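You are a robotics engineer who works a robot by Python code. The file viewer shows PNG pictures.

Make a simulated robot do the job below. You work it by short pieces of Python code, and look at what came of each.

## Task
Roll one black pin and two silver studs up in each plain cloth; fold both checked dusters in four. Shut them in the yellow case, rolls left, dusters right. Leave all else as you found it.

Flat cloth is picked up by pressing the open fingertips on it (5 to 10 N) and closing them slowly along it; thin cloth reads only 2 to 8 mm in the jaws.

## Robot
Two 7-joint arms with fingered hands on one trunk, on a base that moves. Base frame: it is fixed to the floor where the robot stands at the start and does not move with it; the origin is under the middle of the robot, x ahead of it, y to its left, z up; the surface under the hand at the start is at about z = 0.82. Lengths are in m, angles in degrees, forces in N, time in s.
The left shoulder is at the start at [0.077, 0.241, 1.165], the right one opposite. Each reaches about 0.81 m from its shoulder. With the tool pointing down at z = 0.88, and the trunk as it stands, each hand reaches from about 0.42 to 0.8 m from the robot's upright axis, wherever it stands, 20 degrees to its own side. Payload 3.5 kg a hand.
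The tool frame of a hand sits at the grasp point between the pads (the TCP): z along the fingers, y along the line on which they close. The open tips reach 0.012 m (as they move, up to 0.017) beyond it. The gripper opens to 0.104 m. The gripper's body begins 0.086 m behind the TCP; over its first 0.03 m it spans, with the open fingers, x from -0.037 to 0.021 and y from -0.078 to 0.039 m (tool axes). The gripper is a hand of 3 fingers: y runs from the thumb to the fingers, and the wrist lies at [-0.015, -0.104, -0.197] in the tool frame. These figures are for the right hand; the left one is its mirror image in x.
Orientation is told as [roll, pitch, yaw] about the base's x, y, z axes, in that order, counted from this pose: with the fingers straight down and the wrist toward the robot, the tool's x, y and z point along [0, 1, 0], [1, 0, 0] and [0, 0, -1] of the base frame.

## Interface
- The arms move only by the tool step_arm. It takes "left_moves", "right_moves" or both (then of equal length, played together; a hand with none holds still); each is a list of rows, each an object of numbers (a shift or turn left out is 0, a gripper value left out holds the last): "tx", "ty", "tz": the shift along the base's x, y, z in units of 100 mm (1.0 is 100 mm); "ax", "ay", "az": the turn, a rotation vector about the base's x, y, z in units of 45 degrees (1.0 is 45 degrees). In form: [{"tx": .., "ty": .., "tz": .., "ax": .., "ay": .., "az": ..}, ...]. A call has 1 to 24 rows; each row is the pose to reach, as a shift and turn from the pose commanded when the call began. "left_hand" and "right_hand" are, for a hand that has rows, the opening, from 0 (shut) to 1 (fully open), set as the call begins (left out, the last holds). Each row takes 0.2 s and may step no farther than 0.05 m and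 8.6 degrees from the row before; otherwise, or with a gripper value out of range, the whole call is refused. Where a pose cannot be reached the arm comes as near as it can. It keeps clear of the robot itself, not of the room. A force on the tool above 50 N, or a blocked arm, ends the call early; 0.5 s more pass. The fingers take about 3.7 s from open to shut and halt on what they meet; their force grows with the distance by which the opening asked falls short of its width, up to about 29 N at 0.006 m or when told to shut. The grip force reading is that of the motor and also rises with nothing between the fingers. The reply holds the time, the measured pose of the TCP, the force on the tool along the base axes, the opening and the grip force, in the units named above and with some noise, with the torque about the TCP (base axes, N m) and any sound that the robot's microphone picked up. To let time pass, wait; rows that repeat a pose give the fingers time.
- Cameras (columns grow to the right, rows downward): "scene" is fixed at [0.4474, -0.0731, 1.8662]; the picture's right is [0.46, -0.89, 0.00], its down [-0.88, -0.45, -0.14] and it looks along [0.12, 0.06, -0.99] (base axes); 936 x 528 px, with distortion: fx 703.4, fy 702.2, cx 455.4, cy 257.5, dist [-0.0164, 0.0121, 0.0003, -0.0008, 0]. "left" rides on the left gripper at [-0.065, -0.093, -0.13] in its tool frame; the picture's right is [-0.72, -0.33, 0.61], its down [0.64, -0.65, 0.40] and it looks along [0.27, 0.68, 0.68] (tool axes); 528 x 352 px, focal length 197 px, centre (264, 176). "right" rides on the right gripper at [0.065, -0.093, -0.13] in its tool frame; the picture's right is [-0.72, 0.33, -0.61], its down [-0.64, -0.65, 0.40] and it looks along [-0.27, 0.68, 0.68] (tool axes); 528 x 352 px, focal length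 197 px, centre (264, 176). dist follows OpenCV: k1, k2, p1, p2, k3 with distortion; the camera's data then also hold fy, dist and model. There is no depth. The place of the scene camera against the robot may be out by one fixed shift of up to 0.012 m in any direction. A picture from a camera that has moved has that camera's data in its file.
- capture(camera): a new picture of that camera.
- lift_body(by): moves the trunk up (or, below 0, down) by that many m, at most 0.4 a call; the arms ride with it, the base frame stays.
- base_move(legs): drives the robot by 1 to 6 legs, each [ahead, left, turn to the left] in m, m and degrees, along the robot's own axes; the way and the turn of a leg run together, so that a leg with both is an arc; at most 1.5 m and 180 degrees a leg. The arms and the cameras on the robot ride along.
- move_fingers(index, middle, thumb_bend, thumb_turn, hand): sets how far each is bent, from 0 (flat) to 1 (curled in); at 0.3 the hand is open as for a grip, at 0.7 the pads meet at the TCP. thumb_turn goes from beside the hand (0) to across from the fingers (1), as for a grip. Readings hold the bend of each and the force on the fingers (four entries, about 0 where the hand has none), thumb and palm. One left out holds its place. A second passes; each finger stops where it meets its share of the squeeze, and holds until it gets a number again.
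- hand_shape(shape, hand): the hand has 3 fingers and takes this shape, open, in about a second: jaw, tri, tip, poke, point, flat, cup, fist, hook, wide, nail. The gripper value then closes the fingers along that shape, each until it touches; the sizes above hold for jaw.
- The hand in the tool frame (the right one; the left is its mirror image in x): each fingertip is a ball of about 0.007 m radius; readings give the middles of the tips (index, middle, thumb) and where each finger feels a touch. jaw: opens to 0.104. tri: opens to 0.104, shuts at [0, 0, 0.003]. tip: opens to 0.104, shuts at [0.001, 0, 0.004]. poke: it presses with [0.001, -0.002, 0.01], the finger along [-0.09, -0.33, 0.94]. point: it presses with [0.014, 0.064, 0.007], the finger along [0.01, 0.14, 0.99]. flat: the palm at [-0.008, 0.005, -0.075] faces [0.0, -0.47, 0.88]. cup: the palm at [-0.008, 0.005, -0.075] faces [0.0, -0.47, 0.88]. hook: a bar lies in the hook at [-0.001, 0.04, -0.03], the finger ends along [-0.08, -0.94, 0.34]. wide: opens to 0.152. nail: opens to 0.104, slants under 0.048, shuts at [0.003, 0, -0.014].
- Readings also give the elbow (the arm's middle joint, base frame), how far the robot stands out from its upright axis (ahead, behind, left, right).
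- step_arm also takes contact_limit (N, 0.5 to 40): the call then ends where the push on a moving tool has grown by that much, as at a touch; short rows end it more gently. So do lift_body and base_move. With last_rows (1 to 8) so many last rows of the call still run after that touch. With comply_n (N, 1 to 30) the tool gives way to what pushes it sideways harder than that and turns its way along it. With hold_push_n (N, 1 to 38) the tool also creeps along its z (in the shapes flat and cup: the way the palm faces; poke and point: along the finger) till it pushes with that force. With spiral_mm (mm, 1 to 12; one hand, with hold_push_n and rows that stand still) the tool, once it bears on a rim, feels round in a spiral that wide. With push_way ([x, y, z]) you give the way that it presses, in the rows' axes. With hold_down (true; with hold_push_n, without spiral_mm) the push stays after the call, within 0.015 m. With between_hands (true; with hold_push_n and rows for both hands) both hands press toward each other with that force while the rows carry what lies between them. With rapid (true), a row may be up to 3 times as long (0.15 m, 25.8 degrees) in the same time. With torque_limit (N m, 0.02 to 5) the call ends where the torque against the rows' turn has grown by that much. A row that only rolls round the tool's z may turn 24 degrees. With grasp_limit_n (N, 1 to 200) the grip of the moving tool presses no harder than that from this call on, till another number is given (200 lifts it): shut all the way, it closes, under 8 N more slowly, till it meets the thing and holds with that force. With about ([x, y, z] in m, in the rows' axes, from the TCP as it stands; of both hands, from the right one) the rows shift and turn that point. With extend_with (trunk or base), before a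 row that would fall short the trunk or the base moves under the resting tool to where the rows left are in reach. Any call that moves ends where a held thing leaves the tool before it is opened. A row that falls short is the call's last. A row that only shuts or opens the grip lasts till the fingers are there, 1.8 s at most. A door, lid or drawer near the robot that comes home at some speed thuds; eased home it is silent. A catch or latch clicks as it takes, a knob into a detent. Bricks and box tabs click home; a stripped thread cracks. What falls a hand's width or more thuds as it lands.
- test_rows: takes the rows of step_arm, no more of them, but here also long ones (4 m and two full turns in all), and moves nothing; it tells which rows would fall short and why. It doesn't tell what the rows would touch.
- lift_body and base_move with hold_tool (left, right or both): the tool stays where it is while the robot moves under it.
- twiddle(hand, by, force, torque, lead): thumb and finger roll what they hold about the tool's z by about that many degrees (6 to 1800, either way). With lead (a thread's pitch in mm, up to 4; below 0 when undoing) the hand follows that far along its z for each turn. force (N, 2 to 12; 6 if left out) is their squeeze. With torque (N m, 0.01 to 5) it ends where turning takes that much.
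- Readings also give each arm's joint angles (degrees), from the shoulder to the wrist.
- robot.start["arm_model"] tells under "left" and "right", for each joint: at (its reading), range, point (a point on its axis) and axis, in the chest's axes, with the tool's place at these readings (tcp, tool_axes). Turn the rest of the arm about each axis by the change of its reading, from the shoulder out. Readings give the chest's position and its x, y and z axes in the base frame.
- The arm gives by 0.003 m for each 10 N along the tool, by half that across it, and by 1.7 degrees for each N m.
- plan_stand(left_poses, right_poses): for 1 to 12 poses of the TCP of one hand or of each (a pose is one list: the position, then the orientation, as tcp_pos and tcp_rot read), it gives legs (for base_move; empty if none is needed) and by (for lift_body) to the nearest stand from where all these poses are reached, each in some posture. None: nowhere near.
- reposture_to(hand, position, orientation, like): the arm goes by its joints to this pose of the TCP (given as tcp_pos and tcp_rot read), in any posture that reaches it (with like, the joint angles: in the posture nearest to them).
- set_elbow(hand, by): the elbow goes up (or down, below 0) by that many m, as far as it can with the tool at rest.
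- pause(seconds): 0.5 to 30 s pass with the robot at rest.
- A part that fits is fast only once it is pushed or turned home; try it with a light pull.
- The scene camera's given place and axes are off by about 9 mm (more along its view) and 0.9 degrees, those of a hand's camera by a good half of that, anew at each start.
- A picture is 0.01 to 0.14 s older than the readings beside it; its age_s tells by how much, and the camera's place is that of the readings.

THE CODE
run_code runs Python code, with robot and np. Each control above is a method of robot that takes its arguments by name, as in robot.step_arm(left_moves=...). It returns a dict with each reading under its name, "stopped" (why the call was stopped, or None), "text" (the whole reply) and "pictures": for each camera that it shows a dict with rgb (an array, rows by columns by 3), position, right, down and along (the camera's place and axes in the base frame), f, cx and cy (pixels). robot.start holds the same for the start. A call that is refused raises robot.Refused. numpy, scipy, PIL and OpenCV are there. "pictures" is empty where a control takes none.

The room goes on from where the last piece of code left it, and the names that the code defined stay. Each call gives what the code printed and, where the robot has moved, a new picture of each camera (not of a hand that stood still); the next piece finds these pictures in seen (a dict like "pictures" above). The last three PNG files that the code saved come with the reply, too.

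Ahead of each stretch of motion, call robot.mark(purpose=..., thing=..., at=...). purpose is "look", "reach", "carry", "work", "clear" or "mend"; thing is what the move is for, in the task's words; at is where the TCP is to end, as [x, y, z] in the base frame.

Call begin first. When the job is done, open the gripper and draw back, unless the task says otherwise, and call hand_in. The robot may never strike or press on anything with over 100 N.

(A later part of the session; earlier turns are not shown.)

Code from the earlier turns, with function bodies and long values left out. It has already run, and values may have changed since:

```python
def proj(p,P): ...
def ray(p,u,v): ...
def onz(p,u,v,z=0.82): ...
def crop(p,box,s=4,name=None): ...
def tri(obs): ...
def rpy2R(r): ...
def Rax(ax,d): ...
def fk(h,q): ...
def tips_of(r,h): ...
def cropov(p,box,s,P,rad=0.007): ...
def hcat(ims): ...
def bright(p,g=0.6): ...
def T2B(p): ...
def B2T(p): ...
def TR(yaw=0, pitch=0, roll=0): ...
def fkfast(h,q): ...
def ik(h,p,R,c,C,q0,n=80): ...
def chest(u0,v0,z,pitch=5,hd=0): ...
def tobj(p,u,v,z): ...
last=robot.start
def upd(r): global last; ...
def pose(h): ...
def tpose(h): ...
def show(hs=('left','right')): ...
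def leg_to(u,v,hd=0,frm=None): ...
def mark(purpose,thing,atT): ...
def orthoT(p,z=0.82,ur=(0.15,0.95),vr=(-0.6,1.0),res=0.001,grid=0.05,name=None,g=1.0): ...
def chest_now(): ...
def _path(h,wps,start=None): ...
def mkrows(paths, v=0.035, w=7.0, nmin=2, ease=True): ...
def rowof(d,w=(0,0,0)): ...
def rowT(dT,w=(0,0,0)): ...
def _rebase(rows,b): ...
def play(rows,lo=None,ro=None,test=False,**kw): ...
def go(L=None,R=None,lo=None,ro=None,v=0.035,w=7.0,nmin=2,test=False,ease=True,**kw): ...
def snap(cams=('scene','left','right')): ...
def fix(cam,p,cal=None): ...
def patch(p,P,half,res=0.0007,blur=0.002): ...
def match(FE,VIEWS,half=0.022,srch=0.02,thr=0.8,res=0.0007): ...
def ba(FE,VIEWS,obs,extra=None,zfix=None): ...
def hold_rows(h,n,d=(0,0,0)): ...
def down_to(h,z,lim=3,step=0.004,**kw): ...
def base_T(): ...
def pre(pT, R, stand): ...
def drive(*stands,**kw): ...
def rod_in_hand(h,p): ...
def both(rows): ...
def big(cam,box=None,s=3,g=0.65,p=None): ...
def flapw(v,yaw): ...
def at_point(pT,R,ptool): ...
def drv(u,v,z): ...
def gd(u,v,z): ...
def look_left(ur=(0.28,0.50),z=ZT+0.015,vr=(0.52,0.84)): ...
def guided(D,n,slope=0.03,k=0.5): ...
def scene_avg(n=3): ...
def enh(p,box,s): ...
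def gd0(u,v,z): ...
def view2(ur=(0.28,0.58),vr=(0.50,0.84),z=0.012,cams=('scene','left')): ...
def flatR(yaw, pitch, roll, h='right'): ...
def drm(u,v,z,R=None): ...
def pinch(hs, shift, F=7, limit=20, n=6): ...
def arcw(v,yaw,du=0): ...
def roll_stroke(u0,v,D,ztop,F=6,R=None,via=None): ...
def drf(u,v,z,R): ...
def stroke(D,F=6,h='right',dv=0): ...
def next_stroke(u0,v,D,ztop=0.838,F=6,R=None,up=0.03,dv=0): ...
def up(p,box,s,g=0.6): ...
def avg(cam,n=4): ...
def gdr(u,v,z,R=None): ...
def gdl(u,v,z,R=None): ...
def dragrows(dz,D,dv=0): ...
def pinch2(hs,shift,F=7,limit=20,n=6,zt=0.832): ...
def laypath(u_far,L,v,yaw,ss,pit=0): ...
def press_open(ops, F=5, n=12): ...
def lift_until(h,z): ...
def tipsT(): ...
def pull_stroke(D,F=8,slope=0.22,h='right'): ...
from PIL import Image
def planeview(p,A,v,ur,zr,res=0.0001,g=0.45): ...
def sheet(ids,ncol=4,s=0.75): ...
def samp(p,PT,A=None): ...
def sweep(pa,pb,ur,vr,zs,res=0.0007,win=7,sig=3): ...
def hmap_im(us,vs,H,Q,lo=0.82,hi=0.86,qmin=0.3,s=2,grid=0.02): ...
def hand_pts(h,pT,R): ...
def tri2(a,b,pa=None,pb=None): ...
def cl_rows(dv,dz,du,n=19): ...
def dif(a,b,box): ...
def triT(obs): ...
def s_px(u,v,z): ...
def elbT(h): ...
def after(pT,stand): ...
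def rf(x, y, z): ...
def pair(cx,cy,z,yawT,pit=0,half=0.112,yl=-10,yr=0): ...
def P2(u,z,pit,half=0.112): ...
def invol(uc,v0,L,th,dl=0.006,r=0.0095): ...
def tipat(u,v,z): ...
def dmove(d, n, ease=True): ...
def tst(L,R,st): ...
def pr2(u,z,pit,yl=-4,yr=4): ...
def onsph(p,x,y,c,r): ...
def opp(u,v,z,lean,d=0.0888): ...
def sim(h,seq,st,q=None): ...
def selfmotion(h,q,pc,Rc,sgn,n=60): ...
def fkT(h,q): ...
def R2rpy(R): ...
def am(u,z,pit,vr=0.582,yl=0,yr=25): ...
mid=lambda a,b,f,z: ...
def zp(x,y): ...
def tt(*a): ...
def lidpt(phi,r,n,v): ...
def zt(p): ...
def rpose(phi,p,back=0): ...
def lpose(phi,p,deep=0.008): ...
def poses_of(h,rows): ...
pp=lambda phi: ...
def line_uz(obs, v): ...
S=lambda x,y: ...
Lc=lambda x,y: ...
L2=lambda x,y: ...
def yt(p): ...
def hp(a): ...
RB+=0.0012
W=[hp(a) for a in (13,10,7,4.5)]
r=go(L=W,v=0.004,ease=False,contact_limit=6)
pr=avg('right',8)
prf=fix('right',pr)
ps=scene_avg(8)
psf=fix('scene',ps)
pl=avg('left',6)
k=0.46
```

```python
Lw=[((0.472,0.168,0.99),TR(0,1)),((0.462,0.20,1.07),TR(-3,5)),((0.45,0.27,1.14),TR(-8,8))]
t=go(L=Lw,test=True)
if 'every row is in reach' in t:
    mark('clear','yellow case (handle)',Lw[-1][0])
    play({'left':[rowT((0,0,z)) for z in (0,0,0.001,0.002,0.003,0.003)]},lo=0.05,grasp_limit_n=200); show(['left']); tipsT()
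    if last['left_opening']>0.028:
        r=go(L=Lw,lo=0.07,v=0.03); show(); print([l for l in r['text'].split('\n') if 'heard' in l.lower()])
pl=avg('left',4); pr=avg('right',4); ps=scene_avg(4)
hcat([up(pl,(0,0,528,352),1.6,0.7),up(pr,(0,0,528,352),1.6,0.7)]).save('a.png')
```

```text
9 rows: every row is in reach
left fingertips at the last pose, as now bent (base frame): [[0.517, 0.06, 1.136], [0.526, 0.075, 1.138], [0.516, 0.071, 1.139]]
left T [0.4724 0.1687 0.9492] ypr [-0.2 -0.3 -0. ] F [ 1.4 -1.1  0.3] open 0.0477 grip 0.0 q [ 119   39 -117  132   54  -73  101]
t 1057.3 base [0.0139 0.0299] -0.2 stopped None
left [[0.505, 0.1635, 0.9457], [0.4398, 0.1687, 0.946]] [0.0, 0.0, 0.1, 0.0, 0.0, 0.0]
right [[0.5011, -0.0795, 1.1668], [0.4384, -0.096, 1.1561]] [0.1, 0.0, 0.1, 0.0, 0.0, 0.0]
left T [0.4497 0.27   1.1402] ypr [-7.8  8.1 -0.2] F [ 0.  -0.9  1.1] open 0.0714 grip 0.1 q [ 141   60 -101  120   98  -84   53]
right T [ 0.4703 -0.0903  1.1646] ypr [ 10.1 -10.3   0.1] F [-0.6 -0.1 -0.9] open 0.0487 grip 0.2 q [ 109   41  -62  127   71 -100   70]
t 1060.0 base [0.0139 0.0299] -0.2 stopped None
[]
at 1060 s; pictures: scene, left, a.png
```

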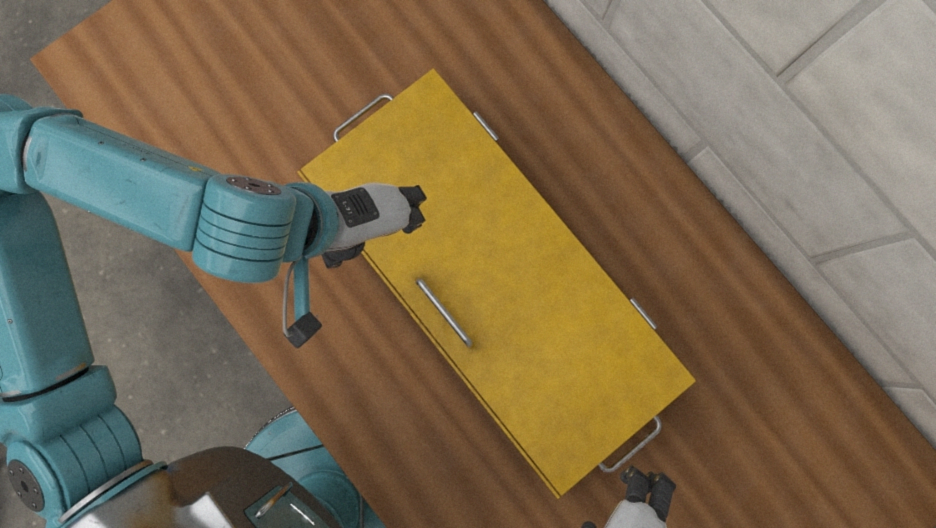

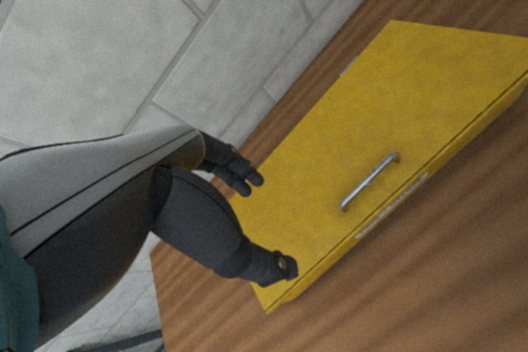

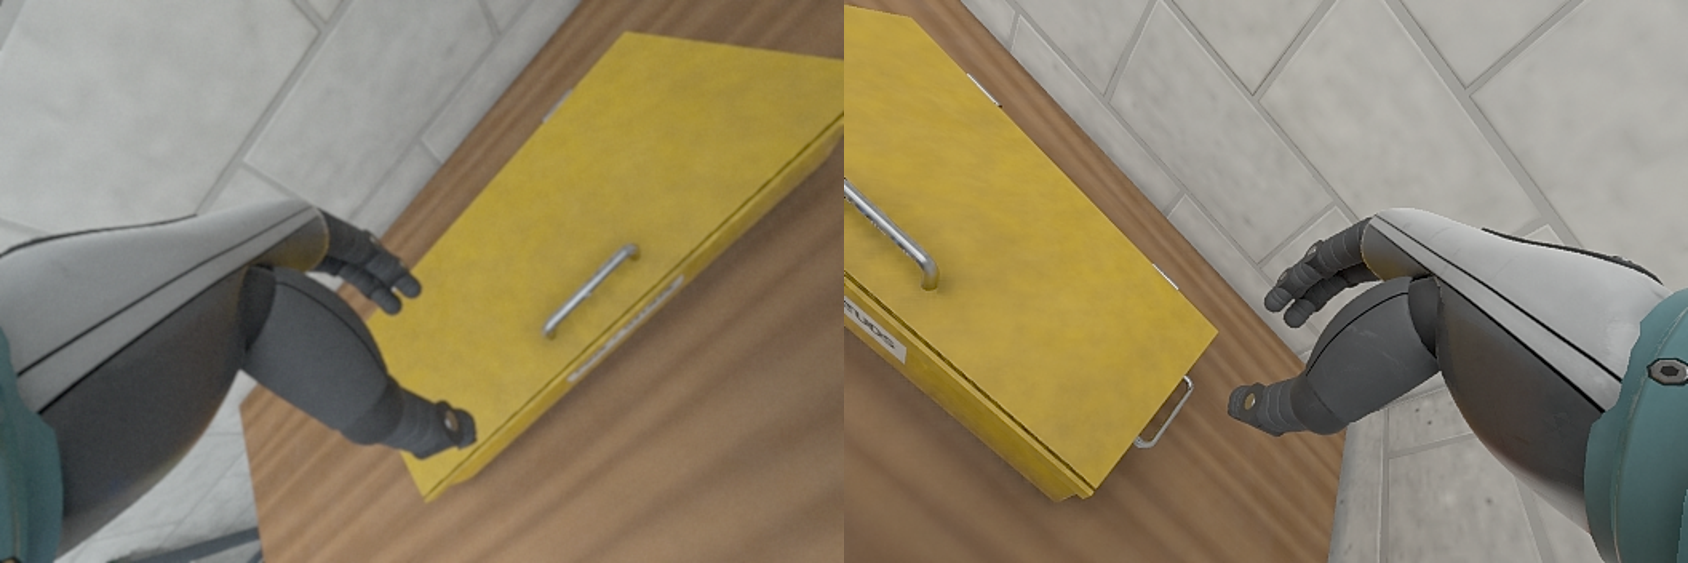

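```python
p0=robot.start['pictures']['scene']
hcat([Image.fromarray(np.array(p0['rgb'])),Image.fromarray(ps['rgb'])]).save('a.png')
hcat([up(p0,(590,405,670,485),6,0.8),up(ps,(590,405,670,485),6,0.8),up(p0,(325,80,405,160),6,0.8),up(ps,(325,80,405,160),6,0.8)]).save('b.png')
```

```text
at 1060 s; pictures: a.png, b.png
```

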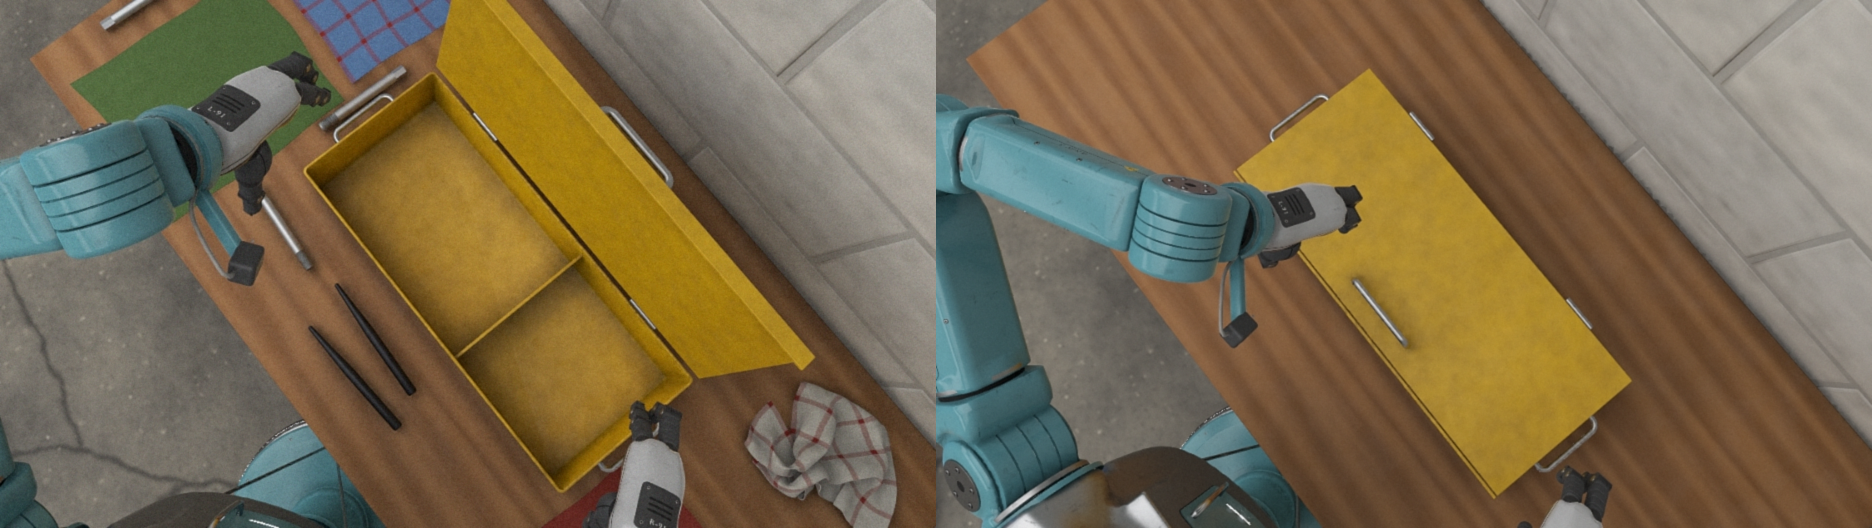

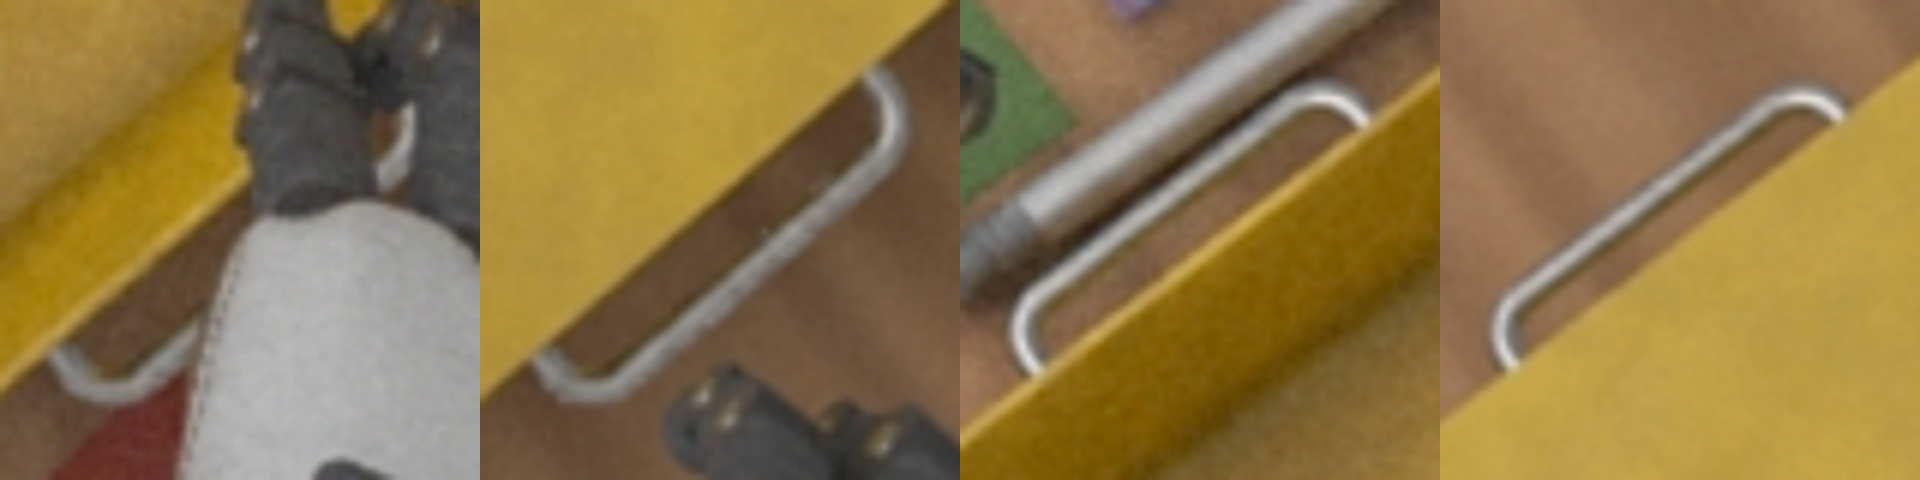

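Request:
hand_in()

```text
Handed in.
```

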